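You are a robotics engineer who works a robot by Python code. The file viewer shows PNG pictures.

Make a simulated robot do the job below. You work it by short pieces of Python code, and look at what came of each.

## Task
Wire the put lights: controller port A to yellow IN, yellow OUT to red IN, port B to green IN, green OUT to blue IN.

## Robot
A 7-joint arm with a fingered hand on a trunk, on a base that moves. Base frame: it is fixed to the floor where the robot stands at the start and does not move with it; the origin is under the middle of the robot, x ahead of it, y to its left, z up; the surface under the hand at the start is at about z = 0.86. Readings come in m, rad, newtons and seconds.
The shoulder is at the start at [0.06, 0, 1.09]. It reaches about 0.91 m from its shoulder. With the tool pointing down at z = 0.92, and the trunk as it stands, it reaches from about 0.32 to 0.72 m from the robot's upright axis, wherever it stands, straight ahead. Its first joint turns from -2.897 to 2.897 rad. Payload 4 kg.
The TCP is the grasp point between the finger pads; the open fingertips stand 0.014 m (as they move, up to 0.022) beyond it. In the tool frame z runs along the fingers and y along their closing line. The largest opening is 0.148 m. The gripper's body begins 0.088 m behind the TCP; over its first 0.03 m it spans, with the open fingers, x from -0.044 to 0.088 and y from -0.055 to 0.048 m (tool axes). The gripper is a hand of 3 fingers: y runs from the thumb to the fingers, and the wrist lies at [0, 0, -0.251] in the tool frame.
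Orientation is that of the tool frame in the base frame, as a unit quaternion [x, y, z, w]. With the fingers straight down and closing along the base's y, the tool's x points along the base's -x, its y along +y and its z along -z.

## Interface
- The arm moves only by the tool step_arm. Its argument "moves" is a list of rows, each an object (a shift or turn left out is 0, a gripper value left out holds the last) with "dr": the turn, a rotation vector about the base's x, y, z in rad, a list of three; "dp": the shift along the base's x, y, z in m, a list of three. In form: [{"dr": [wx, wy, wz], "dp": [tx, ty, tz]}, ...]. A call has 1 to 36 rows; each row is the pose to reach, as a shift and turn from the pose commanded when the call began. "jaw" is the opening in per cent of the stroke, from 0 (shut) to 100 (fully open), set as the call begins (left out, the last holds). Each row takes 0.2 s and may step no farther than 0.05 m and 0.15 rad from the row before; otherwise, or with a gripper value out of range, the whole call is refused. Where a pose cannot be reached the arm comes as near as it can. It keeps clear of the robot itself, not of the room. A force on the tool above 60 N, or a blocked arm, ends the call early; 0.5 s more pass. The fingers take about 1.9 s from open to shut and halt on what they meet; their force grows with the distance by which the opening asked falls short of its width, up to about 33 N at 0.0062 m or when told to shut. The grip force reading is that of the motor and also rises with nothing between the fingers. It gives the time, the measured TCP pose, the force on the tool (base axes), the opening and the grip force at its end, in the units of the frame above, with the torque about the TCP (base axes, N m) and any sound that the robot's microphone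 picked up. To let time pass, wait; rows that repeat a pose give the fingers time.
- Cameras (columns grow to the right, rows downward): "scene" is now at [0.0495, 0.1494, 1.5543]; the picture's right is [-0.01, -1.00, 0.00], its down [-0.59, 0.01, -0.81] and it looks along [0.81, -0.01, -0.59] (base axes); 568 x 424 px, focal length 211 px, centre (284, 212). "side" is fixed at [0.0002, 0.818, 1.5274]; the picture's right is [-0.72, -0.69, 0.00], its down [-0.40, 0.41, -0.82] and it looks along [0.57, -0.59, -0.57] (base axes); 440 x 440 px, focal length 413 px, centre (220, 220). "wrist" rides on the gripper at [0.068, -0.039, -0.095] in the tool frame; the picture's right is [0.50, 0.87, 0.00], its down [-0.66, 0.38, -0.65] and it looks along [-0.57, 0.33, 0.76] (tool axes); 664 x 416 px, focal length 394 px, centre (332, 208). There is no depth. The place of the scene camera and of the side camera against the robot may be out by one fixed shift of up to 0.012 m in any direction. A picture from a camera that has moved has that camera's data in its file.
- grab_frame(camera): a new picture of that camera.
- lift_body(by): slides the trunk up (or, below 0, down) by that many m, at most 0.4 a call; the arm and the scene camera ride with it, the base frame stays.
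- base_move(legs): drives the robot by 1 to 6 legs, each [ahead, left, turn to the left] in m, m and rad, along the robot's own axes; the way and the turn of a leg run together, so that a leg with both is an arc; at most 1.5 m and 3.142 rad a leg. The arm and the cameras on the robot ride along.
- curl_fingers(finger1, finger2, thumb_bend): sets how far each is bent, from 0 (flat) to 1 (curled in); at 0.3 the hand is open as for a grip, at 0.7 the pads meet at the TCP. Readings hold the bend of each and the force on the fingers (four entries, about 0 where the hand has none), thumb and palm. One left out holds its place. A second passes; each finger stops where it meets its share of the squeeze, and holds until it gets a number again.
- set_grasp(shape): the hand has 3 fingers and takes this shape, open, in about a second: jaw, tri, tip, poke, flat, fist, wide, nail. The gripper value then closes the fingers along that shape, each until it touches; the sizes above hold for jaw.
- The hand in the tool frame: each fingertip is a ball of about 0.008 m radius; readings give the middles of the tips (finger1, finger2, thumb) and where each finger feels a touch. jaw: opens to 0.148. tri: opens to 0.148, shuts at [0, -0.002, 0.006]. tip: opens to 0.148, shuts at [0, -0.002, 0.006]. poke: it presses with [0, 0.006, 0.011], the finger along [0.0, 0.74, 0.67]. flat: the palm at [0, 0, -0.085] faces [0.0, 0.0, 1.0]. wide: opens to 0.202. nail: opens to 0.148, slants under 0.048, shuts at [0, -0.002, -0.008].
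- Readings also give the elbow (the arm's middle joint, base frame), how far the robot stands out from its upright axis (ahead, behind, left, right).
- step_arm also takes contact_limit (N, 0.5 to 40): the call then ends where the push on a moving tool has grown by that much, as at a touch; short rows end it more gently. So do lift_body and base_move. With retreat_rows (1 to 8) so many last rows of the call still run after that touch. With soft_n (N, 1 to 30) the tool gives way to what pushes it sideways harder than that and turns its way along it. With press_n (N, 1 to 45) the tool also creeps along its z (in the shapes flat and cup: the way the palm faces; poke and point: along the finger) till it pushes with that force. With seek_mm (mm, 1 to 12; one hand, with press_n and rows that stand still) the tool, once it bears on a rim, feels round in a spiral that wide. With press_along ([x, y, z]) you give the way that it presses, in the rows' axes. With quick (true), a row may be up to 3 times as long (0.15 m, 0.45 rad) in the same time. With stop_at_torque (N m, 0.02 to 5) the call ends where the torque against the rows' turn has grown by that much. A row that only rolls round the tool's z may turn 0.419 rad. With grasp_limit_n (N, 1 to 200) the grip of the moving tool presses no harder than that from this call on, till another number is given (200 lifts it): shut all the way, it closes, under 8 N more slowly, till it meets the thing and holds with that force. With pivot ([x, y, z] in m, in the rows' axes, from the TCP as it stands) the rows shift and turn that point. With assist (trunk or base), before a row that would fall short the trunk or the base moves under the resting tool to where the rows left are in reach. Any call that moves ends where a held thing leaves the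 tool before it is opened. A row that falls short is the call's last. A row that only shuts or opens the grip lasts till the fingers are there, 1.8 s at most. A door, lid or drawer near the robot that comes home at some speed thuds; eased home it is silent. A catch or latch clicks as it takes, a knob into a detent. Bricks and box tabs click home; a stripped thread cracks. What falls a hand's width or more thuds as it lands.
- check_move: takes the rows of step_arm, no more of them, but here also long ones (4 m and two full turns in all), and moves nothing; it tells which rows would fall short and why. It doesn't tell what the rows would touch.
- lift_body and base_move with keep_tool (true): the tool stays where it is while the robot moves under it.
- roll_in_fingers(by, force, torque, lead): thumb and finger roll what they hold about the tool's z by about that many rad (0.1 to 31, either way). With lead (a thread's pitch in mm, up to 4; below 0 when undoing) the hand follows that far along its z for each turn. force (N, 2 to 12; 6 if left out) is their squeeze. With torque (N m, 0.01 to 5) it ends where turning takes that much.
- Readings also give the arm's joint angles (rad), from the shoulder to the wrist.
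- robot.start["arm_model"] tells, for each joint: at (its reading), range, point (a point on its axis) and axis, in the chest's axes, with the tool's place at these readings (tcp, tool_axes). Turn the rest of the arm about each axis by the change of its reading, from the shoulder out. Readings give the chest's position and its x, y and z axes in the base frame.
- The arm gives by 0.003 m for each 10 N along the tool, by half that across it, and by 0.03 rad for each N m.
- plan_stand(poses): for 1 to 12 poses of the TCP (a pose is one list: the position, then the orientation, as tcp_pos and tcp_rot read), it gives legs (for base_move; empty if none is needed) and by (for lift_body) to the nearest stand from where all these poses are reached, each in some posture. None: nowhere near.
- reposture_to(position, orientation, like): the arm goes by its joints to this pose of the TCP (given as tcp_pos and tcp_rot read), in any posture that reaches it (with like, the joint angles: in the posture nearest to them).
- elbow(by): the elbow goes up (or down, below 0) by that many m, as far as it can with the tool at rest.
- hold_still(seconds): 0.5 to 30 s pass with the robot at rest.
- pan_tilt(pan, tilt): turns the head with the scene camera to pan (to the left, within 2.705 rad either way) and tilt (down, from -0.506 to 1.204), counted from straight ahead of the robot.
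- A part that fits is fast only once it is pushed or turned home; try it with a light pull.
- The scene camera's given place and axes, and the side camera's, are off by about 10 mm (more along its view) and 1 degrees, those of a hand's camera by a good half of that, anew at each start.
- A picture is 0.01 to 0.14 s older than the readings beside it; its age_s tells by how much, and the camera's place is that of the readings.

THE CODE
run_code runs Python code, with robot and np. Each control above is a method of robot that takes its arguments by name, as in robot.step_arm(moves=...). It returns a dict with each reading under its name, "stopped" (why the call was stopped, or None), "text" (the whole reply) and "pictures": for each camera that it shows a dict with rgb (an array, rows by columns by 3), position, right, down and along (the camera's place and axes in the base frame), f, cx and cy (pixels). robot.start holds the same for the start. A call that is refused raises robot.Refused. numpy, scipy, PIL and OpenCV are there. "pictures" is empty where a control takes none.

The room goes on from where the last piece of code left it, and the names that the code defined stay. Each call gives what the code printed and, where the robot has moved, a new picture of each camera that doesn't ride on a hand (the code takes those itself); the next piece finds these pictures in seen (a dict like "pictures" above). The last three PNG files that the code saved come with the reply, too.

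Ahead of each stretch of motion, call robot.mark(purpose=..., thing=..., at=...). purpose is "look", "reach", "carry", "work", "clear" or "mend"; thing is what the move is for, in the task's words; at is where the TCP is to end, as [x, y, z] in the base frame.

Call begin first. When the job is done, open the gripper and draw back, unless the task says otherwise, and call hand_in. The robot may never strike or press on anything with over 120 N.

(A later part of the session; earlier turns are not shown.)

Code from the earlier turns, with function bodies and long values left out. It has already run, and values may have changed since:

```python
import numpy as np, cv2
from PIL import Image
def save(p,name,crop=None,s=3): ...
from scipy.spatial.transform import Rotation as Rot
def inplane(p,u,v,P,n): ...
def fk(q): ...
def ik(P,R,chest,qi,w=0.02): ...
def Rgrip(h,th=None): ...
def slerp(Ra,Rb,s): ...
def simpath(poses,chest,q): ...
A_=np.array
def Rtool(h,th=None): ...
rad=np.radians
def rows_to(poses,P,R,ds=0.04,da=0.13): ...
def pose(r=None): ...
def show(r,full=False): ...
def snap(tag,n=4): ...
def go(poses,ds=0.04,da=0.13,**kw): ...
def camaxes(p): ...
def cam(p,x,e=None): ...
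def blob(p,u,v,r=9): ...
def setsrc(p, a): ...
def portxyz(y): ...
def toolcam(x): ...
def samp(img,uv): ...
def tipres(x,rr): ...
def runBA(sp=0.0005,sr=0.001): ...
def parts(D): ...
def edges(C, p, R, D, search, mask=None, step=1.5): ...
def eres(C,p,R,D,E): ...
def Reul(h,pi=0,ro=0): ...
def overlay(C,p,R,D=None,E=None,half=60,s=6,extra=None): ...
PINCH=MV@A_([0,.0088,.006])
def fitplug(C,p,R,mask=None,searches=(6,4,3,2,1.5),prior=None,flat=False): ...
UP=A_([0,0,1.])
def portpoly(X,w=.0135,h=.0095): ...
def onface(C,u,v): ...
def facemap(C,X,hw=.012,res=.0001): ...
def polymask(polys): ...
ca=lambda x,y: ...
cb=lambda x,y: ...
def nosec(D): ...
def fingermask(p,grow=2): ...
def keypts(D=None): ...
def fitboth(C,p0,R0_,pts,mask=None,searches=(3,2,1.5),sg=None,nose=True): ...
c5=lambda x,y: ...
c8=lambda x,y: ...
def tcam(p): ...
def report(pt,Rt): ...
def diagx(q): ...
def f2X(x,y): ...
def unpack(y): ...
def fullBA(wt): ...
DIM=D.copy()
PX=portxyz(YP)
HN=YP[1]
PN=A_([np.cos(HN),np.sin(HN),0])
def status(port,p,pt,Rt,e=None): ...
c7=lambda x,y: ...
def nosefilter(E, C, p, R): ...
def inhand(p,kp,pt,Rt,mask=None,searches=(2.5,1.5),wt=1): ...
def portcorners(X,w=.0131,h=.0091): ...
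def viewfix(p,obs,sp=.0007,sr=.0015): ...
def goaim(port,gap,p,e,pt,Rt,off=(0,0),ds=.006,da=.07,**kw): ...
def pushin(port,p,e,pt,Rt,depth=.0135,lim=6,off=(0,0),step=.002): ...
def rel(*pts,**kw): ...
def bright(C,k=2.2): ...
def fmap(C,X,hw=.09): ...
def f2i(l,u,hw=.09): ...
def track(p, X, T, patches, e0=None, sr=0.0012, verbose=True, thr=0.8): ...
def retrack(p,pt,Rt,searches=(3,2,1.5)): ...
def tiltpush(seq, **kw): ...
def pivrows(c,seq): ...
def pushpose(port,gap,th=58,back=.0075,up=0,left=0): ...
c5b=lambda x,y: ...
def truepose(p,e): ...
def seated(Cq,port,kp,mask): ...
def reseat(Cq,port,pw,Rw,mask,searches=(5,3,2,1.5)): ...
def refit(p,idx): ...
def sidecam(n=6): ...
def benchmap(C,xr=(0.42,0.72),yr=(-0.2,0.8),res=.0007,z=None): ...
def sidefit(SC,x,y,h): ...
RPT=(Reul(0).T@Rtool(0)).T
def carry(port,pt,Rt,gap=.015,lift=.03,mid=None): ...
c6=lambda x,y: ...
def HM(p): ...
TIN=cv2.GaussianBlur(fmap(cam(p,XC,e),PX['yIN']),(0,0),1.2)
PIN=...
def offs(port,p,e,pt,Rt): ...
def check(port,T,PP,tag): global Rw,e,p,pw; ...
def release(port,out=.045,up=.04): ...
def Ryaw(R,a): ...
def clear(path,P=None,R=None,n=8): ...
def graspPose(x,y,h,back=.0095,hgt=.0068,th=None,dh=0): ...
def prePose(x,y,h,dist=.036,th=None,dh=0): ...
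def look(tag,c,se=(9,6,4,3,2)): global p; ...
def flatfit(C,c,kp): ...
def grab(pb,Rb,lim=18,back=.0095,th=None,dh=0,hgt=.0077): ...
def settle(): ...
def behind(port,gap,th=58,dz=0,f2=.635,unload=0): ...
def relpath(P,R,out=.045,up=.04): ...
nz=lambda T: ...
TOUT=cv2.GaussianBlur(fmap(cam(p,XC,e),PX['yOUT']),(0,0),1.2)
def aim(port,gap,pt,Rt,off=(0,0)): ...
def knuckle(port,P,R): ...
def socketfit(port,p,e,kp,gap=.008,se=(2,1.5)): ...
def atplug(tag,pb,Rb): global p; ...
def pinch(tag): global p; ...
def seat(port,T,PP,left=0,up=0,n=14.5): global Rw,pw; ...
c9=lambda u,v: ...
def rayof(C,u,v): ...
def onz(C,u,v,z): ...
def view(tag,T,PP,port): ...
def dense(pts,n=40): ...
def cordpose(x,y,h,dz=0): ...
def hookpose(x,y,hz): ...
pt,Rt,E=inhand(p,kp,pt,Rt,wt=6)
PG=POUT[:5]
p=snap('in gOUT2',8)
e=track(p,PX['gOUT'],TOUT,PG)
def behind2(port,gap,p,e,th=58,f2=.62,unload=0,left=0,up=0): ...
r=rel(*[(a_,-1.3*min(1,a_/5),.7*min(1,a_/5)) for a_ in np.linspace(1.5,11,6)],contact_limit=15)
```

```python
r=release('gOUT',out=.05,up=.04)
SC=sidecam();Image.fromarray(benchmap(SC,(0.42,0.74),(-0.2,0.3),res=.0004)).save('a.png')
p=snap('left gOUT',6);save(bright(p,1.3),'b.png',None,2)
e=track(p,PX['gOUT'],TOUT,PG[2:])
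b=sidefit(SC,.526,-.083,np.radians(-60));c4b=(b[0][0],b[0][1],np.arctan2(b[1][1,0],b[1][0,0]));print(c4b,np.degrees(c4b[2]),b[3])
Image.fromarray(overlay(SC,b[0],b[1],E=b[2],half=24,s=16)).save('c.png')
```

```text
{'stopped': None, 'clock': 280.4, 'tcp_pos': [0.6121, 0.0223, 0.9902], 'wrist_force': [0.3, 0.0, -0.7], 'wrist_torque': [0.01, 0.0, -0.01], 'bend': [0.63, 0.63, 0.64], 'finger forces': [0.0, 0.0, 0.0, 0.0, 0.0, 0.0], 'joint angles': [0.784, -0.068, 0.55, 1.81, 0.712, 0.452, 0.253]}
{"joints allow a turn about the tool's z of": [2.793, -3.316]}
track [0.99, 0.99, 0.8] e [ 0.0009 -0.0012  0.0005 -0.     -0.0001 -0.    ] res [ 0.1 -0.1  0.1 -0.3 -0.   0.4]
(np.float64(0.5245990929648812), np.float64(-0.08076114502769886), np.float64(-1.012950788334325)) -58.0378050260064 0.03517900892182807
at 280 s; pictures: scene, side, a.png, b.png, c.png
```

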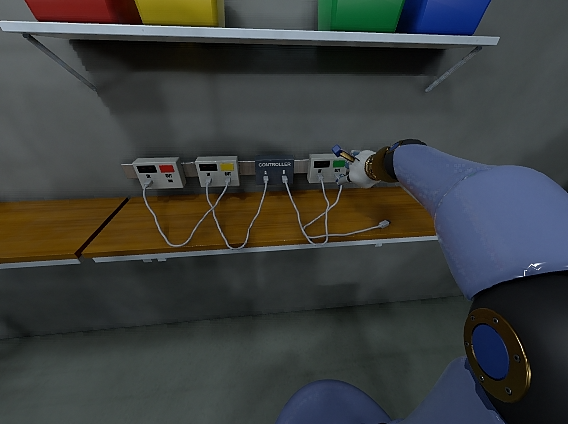

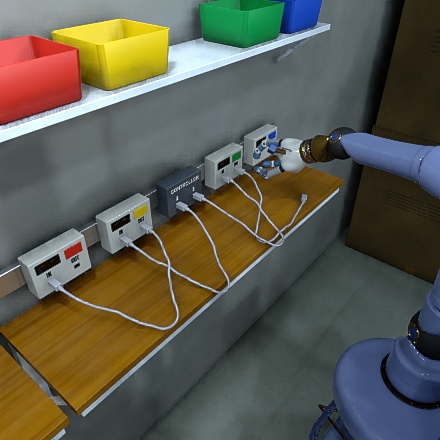

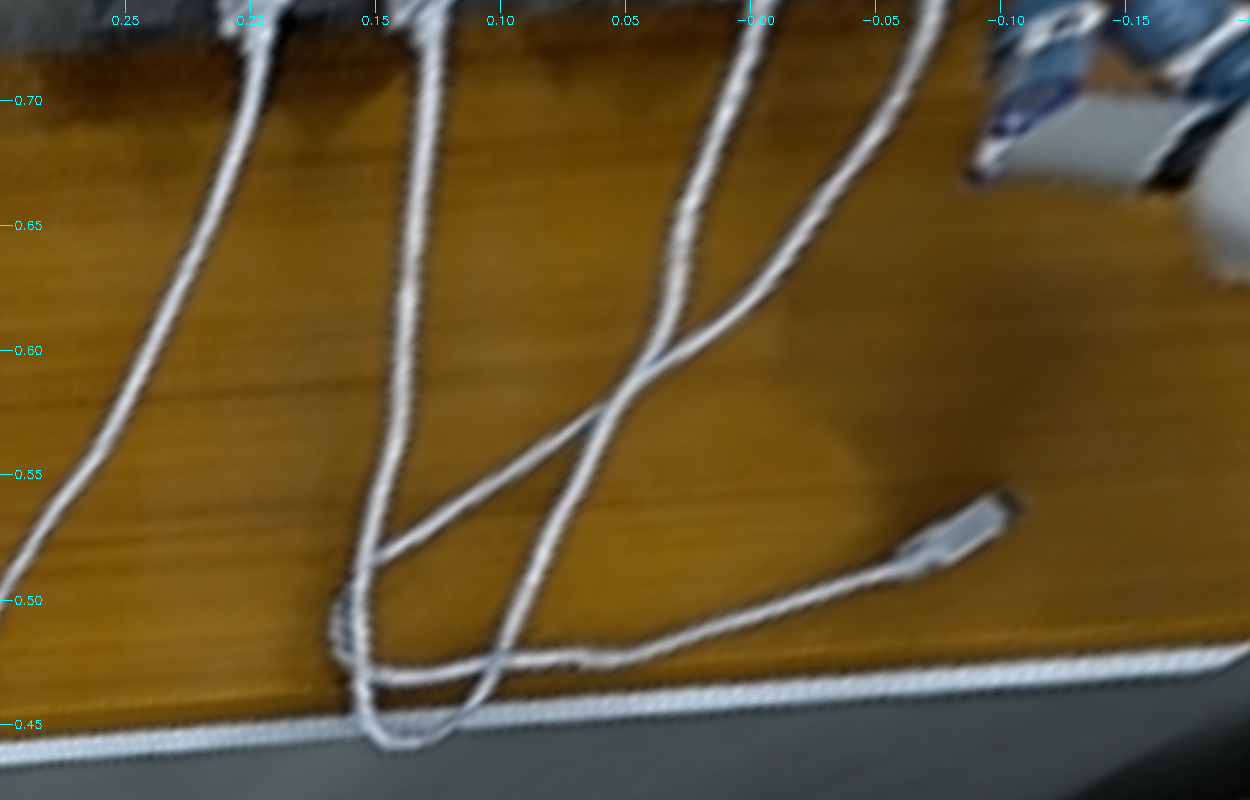

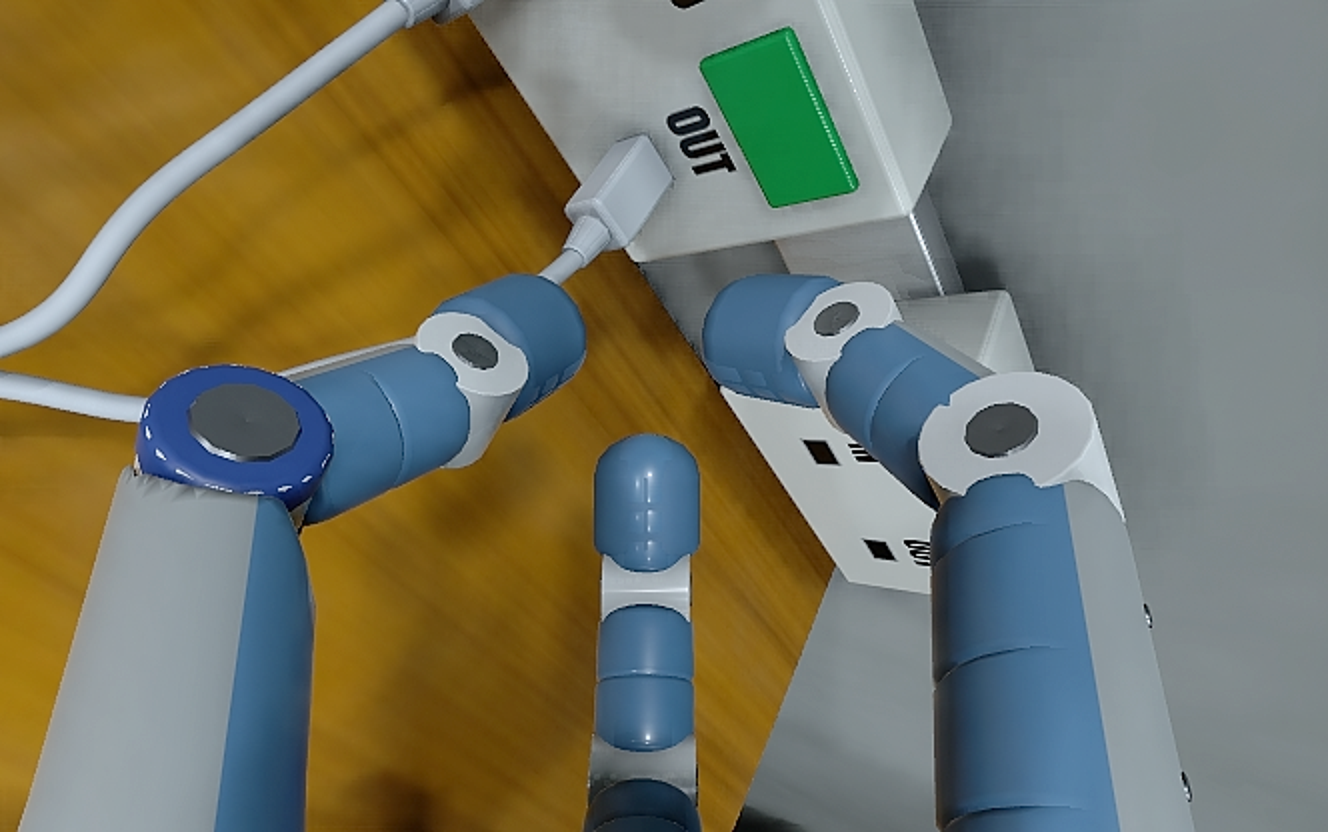

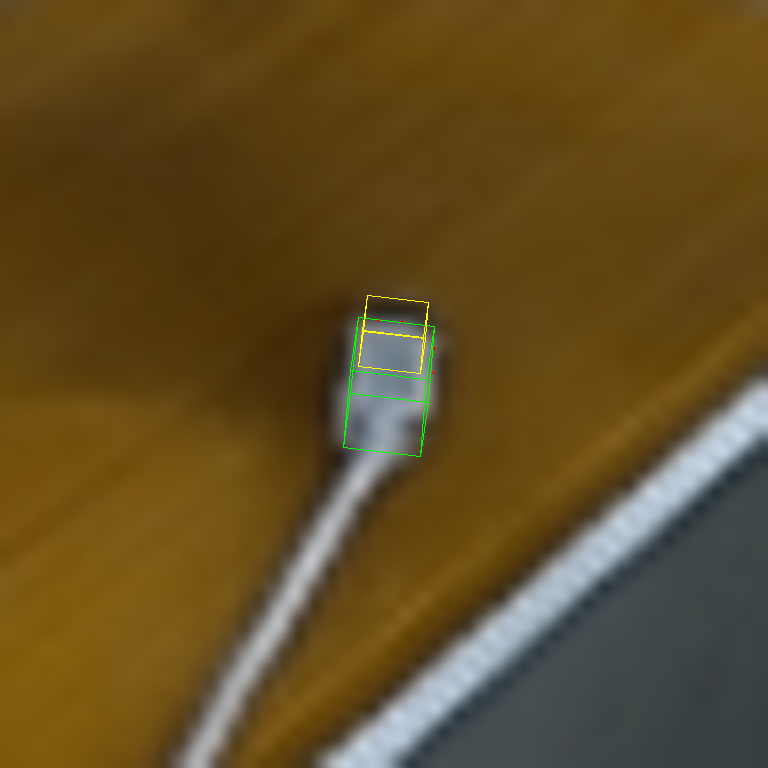

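```python
P,R=pose();Pp,Rp=prePose(*c4b);Pg,Rg=graspPose(*c4b,back=.0085,hgt=.0073)
path=[(A_([.555,-.012,.975]),slerp(R,Rp,.5)),(Pp+A_([0,.012,.025]),slerp(R,Rp,.93)),(Pp,Rp)]
clear(path,P,R);t=robot.check_move(moves=rows_to(path+[(Pg,Rg)],P,R,.035,.135))['text'];print(t[:300])
if t.startswith('every row'):
    robot.mark(purpose="reach",thing="other plug of the last cable (for blue IN)",at=Pg.tolist())
    r=go(path,ds=.035,da=.135,jaw=16.5);print(r['fingertips'])
    pb,Rb=look('pre c4b',c4b)
```

```text
clearance mm {'cam': 141, 'body': 133, 'flange': 196, 'wrist': 249, 'k_th': 115, 'k_f1': 89, 'k_f2': 116, 'k2_f1': 66, 'k2_th': 89, 'k2_f2': 89}
every row is in reach
fingertips at the last pose, as now bent (base frame): [[0.528, -0.086, 0.897], [0.504, -0.082, 0.871], [0.534, -0.064, 0.872]]
{'stopped': None, 'clock': 282.9, 'tcp_pos': [0.5019, -0.052, 0.9093], 'wrist_force': [0.0, 0.6, 1.1], 'wrist_torque': [-0.03, -0.04, -0.03], 'bend': [0.63, 0.63, 0.64], 'finger forces': [0.1, 0.0, 0.1, 0.0, 0.0, 0.0], 'joint angles': [1.686, -0.859, 1.211, 2.023, 0.276, 0.595, 1.663]}
{"joints allow a turn about the tool's z of": [1.92, -5.76]}
[[0.0172, 0.0096, 0.0061], [-0.0179, 0.0103, 0.0069], [0.0005, -0.0209, 0.0058]]
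[ 0.5246 -0.0813  0.8688] [-59.4692  -0.7364   0.1366] 0.17075564259279385
at 283 s; pictures: scene, side, a.png, b.png
```

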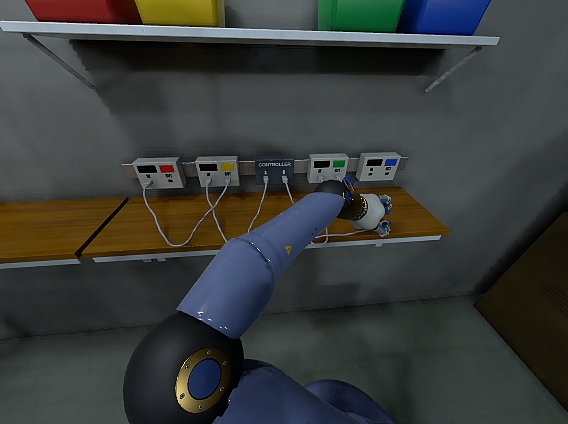

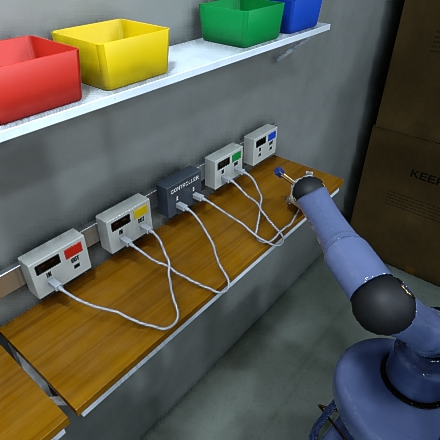

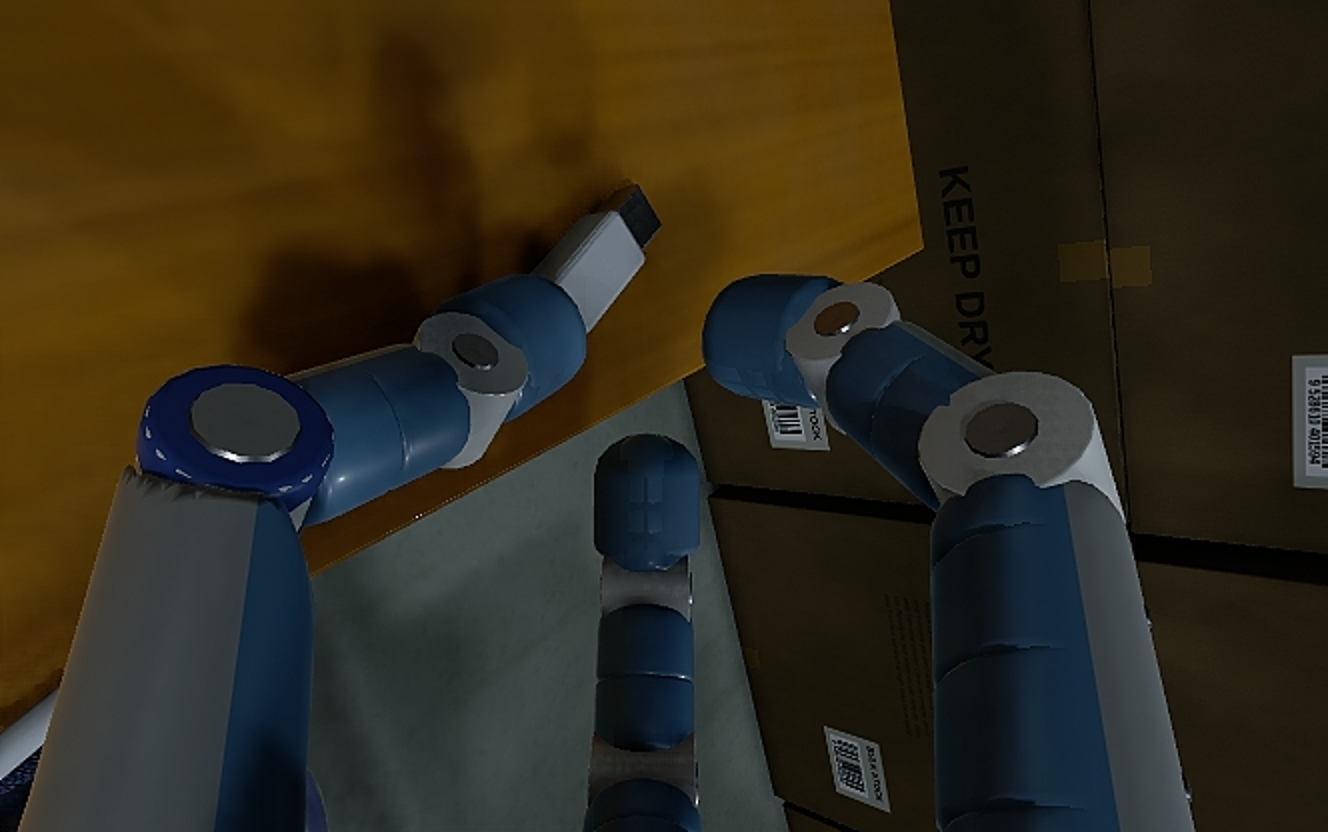

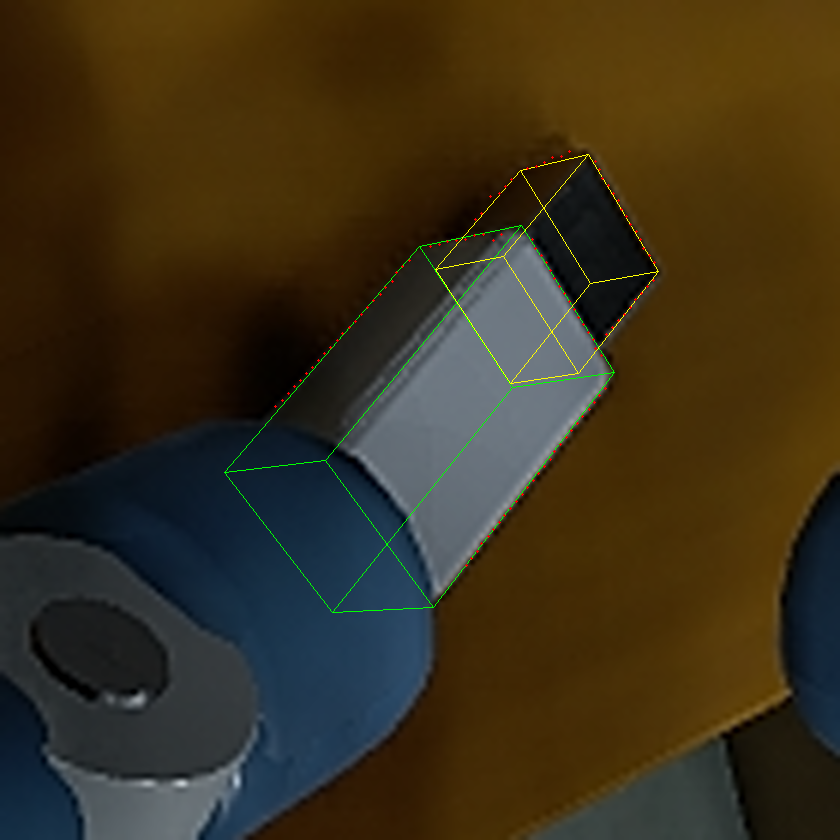

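```python
P,R=pose();print(P,Pp,P-Pp,np.degrees(Rot.from_matrix(R@Rp.T).as_rotvec()))
g=robot.grab_frame(camera='wrist');print({k:v for k,v in g.items() if k not in('pictures',)})
PITCH=0
Pg,Rg=graspPose(pb[0],pb[1],rad(-59.5),back=.009,hgt=.0073)
Pa,Ra=aim('bIN',-.006,pt,Rt)
path=[(Pg,Rg),(Pg+UP*.03,slerp(Rg,Ra,.1)),((Pg+Pa)/2+UP*.025-PN*.01,slerp(Rg,Ra,.7)),(Pa-PN*.03,Ra),(Pa,Ra),pushpose('bIN',.005)]
print(robot.check_move(moves=rows_to(path,P,R,.04,.14))['text'][:600])
```

```text
[ 0.5019 -0.052   0.9093] [ 0.506  -0.0509  0.9056] [-0.0041 -0.0011  0.0037] [ 0.0125 -0.2797  0.1005]
{'stopped': None, 'text': 'taken', 'taken': ''}
every row is in reach
fingertips at the last pose, as now bent (base frame): [[0.682, -0.088, 0.964], [0.667, -0.106, 0.938], [0.665, -0.071, 0.939]]
at 283 s; pictures: scene, side
```

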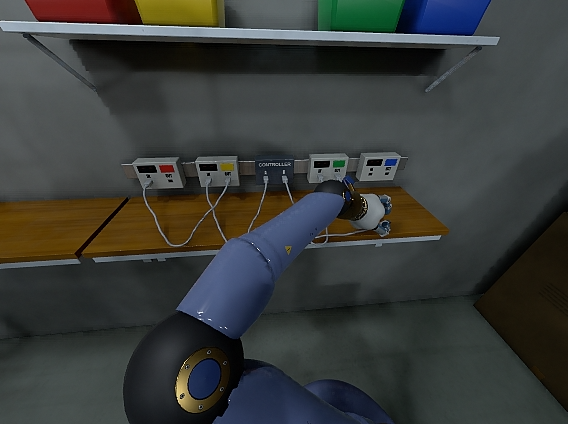

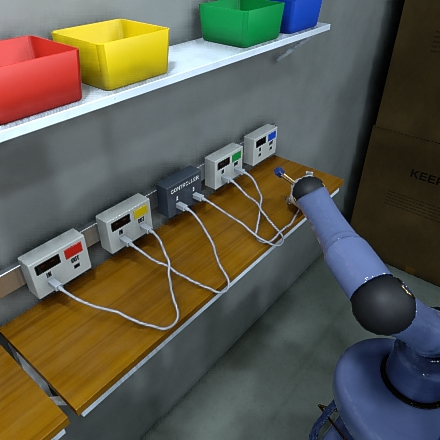

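```python
d=A_([np.cos(rad(-59.5)),np.sin(rad(-59.5)),0])
tgt=Pg-d*.006+UP*.012
r=go([(tgt-A_([.002,0,-.002]),Rg)],ds=.007,contact_limit=2.5,grasp_limit_n=18);print(pose()[0]-tgt)
pb,Rb,T_=atplug('over c4b',pb,Rb)
```

```text
{'stopped': None, 'clock': 284.4, 'tcp_pos': [0.5177, -0.0671, 0.8932], 'wrist_force': [0.7, 0.0, -0.8], 'wrist_torque': [-0.01, 0.0, -0.01], 'bend': [0.63, 0.63, 0.64], 'finger forces': [0.1, 0.0, 0.0, 0.0, 0.1, 0.0], 'joint angles': [1.789, -0.866, 1.293, 1.997, 0.293, 0.565, 1.684]}
{"joints allow a turn about the tool's z of": [1.92, -5.76]}
[ 0.0006  0.0015 -0.    ]
[ 0.5251 -0.0798  0.8685] [-59.5259  -0.8999   0.1717] 0.12863197611059984
[[1.4, 0.4, 38.2], [-14.2, -17.8, 12.6], [-14.8, 18.4, 13.3]] TCP z 0.8932 None
at 284 s; pictures: scene, side, a.png
```

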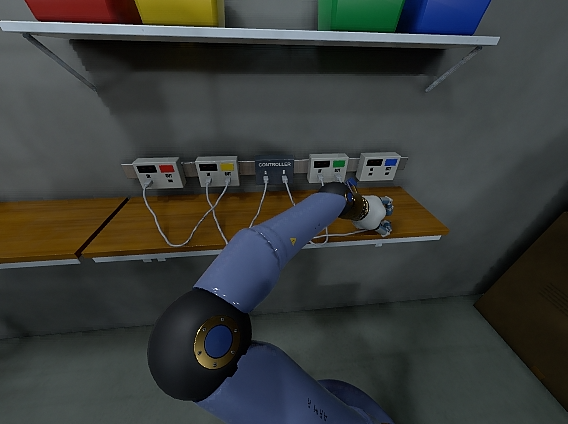

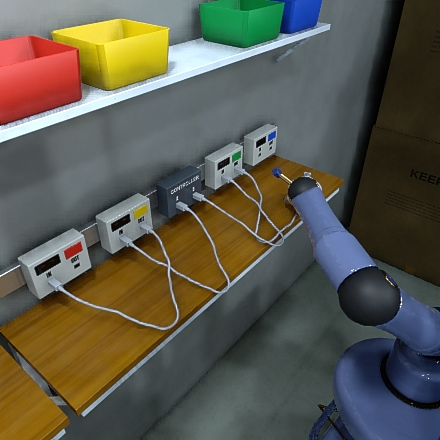

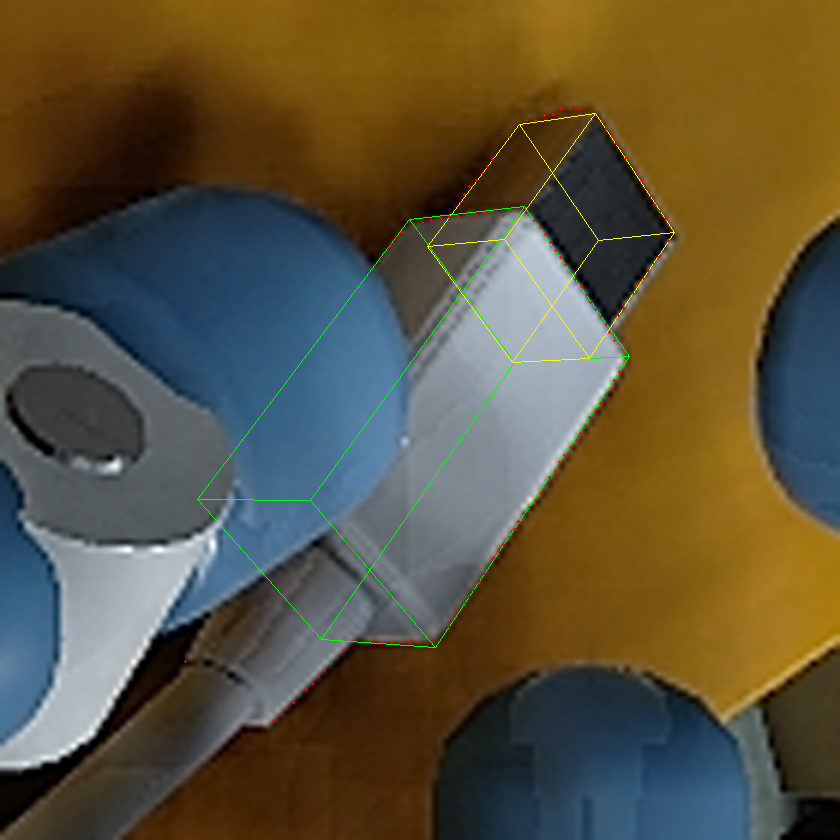

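```python
Pg,Rg=graspPose(pb[0],pb[1],rad(-59.5),back=.009,hgt=.0073)
r=go([(Pg-d*.001+UP*.003,Rg),(Pg,Rg)],ds=.006,contact_limit=2.5,grasp_limit_n=18)
pb,Rb,T_=atplug('at c4b',pb,Rb)
```

```text
{'stopped': None, 'clock': 285.4, 'tcp_pos': [0.5212, -0.0719, 0.8801], 'wrist_force': [-0.2, 0.1, 0.3], 'wrist_torque': [-0.01, 0.0, 0.0], 'bend': [0.63, 0.63, 0.64], 'finger forces': [0.1, 0.0, 0.0, 0.0, 0.1, 0.0], 'joint angles': [1.817, -0.859, 1.326, 2.005, 0.302, 0.545, 1.682]}
{"joints allow a turn about the tool's z of": [1.92, -5.76]}
[ 0.526  -0.0793  0.8674] [-59.4423  -0.9588   0.2339] 0.15487312785094076
[[7.4, 0.0, 25.9], [-8.6, -18.3, 0.6], [-9.2, 17.9, 1.2]] TCP z 0.8801 None
at 285 s; pictures: scene, side, a.png
```

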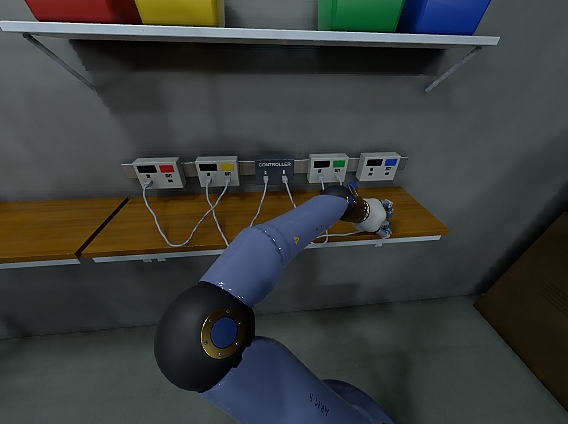

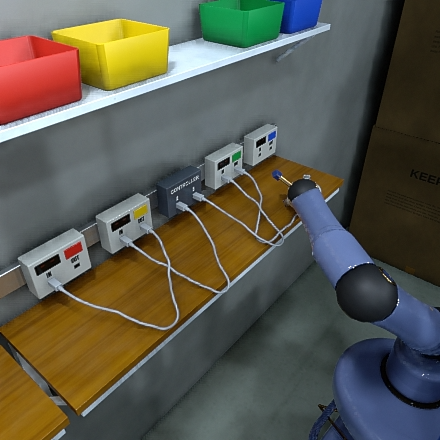

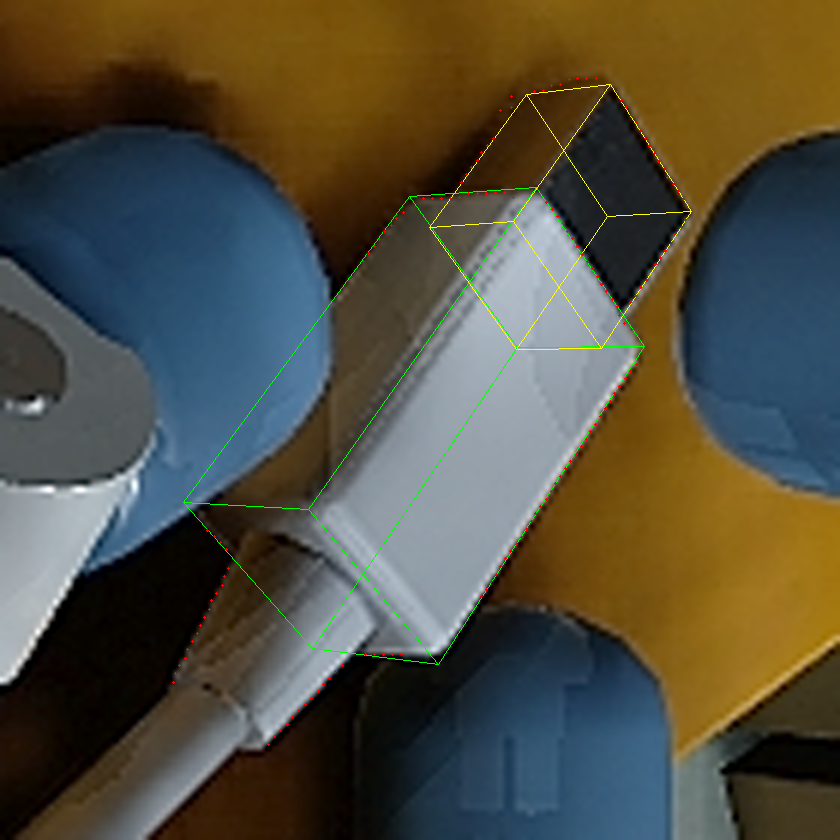

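```python
r=pinch('pinch c4b')
```

```text
{'stopped': None, 'clock': 286.4, 'tcp_pos': [0.5213, -0.0717, 0.8802], 'wrist_force': [1.0, 0.1, -0.3], 'wrist_torque': [0.02, 0.03, -0.01], 'bend': [0.7, 0.66, 0.66], 'finger forces': [0.0, 6.3, 0.0, 0.0, 6.3, 0.0], 'joint angles': [1.815, -0.859, 1.326, 2.005, 0.302, 0.545, 1.682]}
{'mean force': [-0.19, -0.11, 0.32], 'touch': [None, [-0.0089, 0.0049, 0.007], [-0.0023, -0.0084, 0.0063]]}
[[0.0069, 0.0043, 0.0065], [-0.0125, 0.0098, 0.0082], [0.0002, -0.0131, 0.006]]
at 286 s; pictures: scene, side, b.png
```

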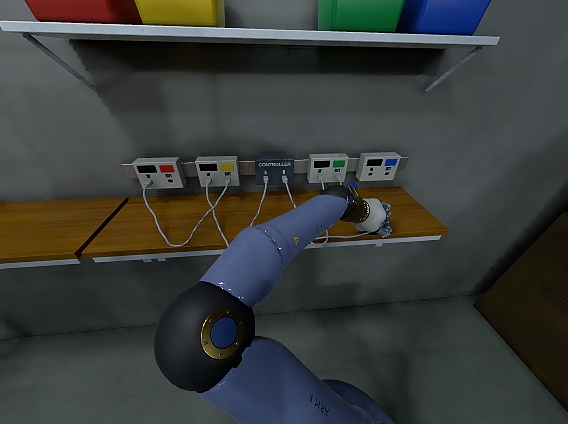

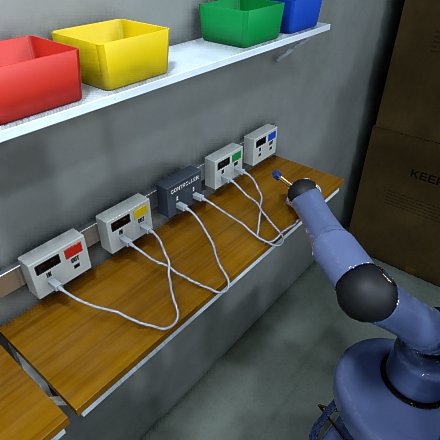

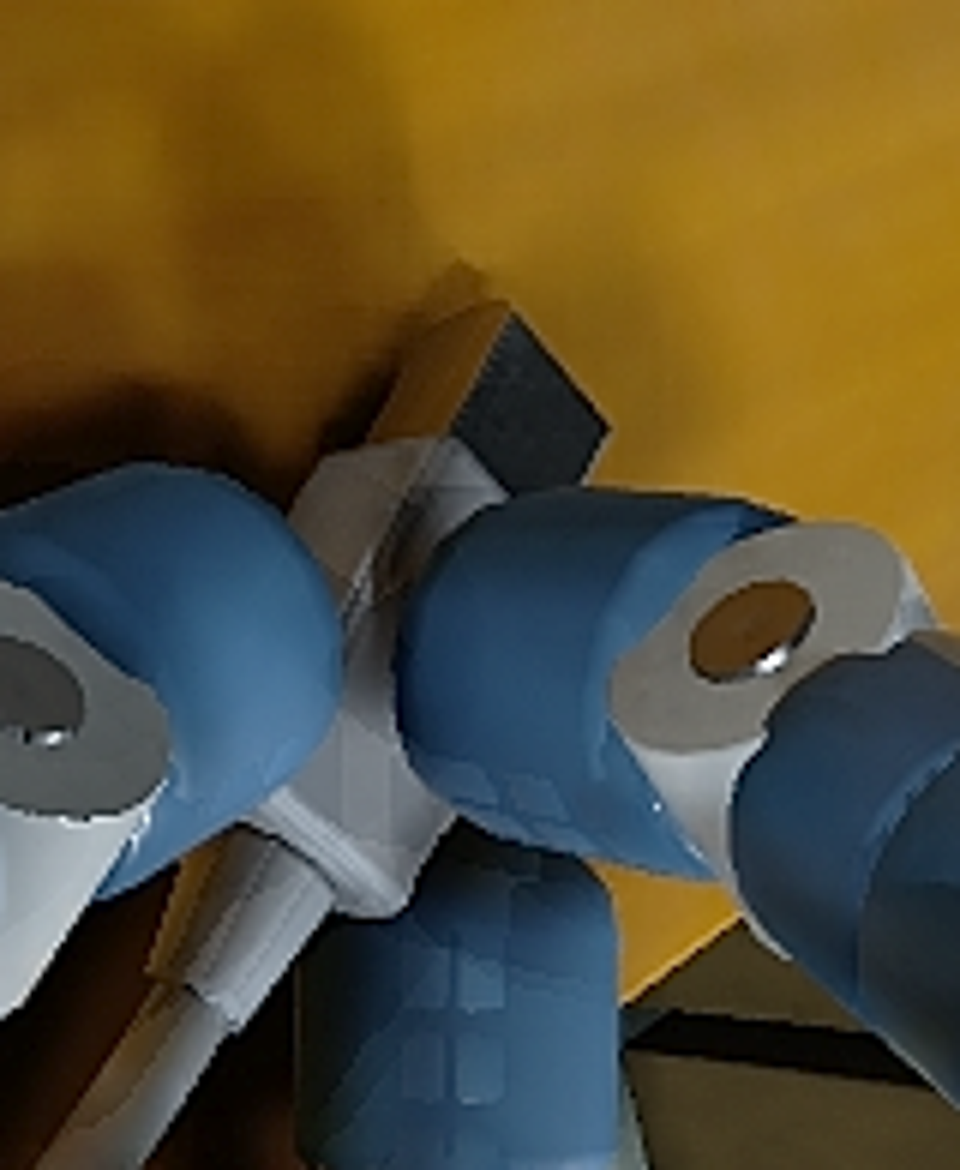

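```python
r=robot.curl_fingers(thumb_bend=0.682);show(r);print(r['fingertips'])
settle();p=snap('firm c4b',6);save(bright(p,1.6),'b.png',(255,70,415,265),6)
```

```text
{'stopped': None, 'clock': 287.4, 'tcp_pos': [0.5213, -0.0717, 0.8802], 'wrist_force': [0.7, 0.7, 0.3], 'wrist_torque': [-0.03, 0.01, -0.03], 'bend': [0.7, 0.64, 0.69], 'finger forces': [0.1, 8.1, 0.1, 0.0, 8.2, 0.1], 'joint angles': [1.815, -0.859, 1.326, 2.005, 0.302, 0.545, 1.682]}
{'mean force': [0.11, -0.27, -0.15], 'touch': [None, [-0.0103, 0.0081, 0.007], [-0.0033, -0.0048, 0.0067]]}
[[0.0069, 0.0043, 0.0065], [-0.0131, 0.0118, 0.0072], [0.0004, -0.0106, 0.0057]]
at 287 s; pictures: scene, side, b.png
```

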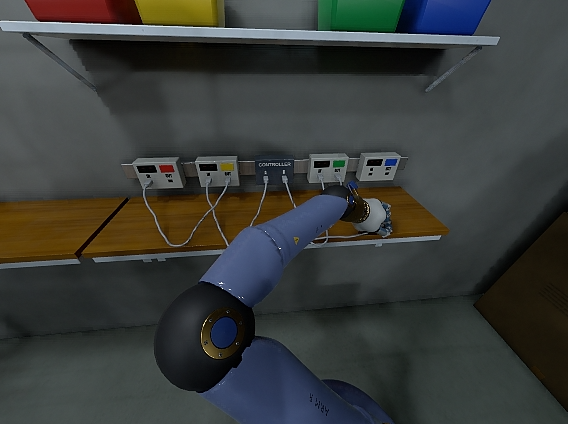

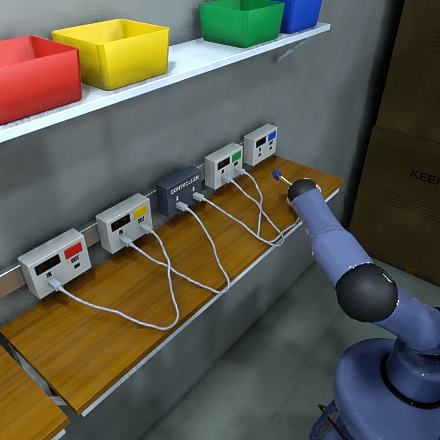

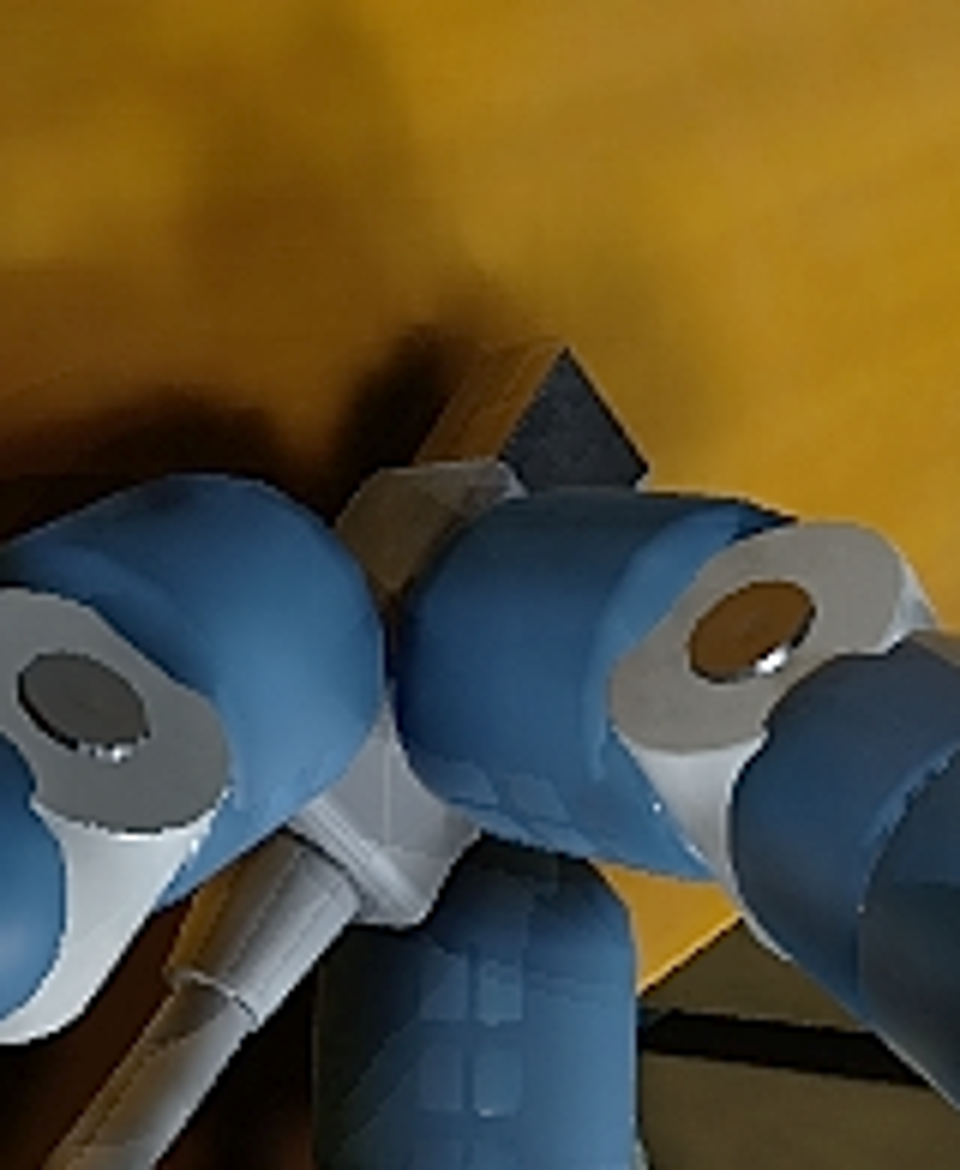

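```python
kp={'ntl':c6(566,346),'ntr':c6(650,470),'ftl':c6(502,460),'fbl':c6(378,470),'rtr':c6(418,927),'boot':c6(208,995)}
pt,Rt,E=inhand(p,kp,PINCH+RPT@A_([.008,0,0]),RPT,wt=6)
Image.fromarray(overlay(bright(tcam(p),1.6),pt,Rt,E=E,half=80,s=6)).save('a.png')
PITCH=0
P,R=pose();Pa,Ra=aim('bIN',.02,pt,Rt);print(Pa,knuckle('bIN',Pa,Ra))
path=[(P+UP*.008,R),(P+A_([.006,-.002,.03]),slerp(R,Ra,.12)),(A_([.575,-.083,.94]),slerp(R,Ra,.6)),(Pa-PN*.028,slerp(R,Ra,.96)),(Pa-PN*.008,Ra),(Pa,Ra)]
clear(path,P,R);print(robot.check_move(moves=rows_to(path,P,R,.02,.1))['text'][:300],len(rows_to(path,P,R,.02,.1)))
```

```text
corner res [[0.1, 0.0], [-0.2, -0.7], [-0.7, -0.1], [-0.9, -0.0], [0.6, 0.4], [0.5, 0.3]]
plug in V [0.0031 0.0027 0.0166] yaw,pitch,roll deg [ 3.4601 -1.7875 -0.3489] nose V [ 0.0016 -0.0111  0.0372]
  tip in plug frame [-0.0022  0.0029  0.0146]
  tip in plug frame [-0.0102 -0.0131  0.0029]
  tip in plug frame [-0.0096  0.0131  0.0042]
  touch [-0.0097 -0.0085  0.0035]
  touch [-0.0093  0.0062  0.0034]
[ 0.6478 -0.088   0.9557] 34.2
clearance mm {'cam': 102, 'body': 98, 'flange': 158, 'wrist': 226, 'k_th': 88, 'k_f1': 48, 'k_f2': 91, 'k2_f1': 35, 'k2_th': 61, 'k2_f2': 64}
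every row is in reach
fingertips at the last pose, as now bent (base frame): [[0.658, -0.088, 0.96], [0.652, -0.105, 0.948], [0.65, -0.079, 0.95]] 15
at 287 s; pictures: scene, side, a.png
```

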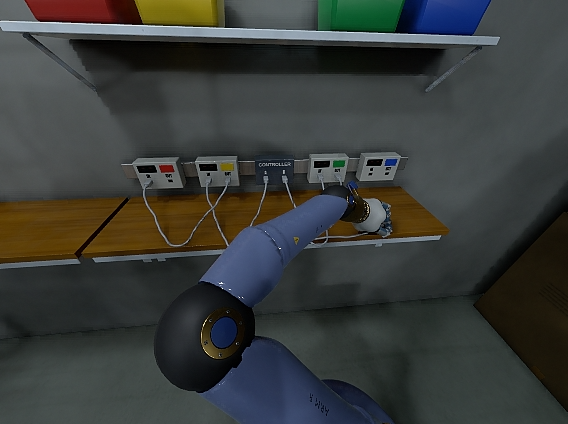

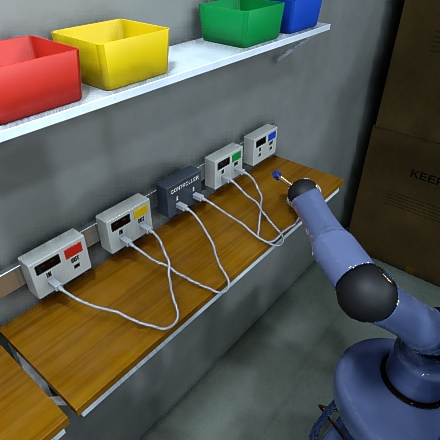

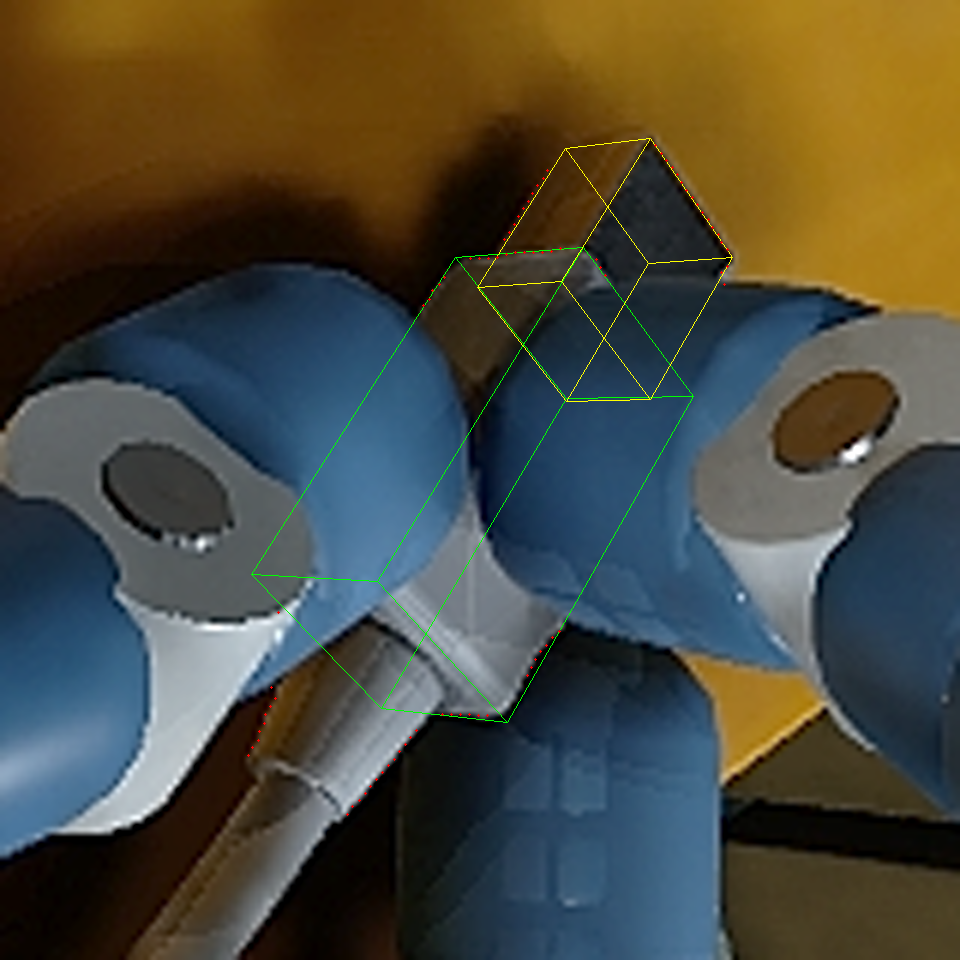

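```python
robot.mark(purpose="carry",thing="other plug of the last cable to blue IN",at=Pa.tolist())
r=go(path,ds=.017,da=.09);print(r['fingertips'])
settle();p=snap('pre bIN',8);save(bright(p,1.3),'b.png',(255,70,415,265),6);save(p,'a.png',None,2)
SC=sidecam();Image.fromarray(benchmap(SC,(0.42,0.74),(-0.2,0.3),res=.0005)).save('c.png')
e=track(p,PX['bIN'],TIN,PIN)
```

```text
{'stopped': None, 'clock': 291.3, 'tcp_pos': [0.648, -0.0875, 0.956], 'wrist_force': [-0.2, -0.5, -0.3], 'wrist_torque': [0.01, -0.03, 0.01], 'bend': [0.7, 0.64, 0.69], 'finger forces': [0.1, 7.8, 0.0, 0.0, 8.1, 0.1], 'joint angles': [1.1, 0.222, 0.808, 1.616, 0.41, 0.475, 0.367]}
{'touch': [None, [-0.0106, 0.0082, 0.0081], [-0.0039, -0.0051, 0.006]], "joints allow a turn about the tool's z of": [2.793, -4.538]}
[[0.0069, 0.0043, 0.0065], [-0.013, 0.0135, 0.0081], [-0.0001, -0.0094, 0.0056]]
track [0.99, 0.99, 0.99, 0.99, 0.99, 1.0, 0.96, 0.97] e [ 0.001  -0.0016  0.0003  0.001  -0.0004 -0.0002] res [-0.4 -1.  -0.3 -1.1  0.4  0.3  0.7  0.9  0.1  0.1 -0.   0.3  0.  -0.1 -0.4  0.2]
at 294 s; pictures: scene, side, b.png, a.png, c.png
```

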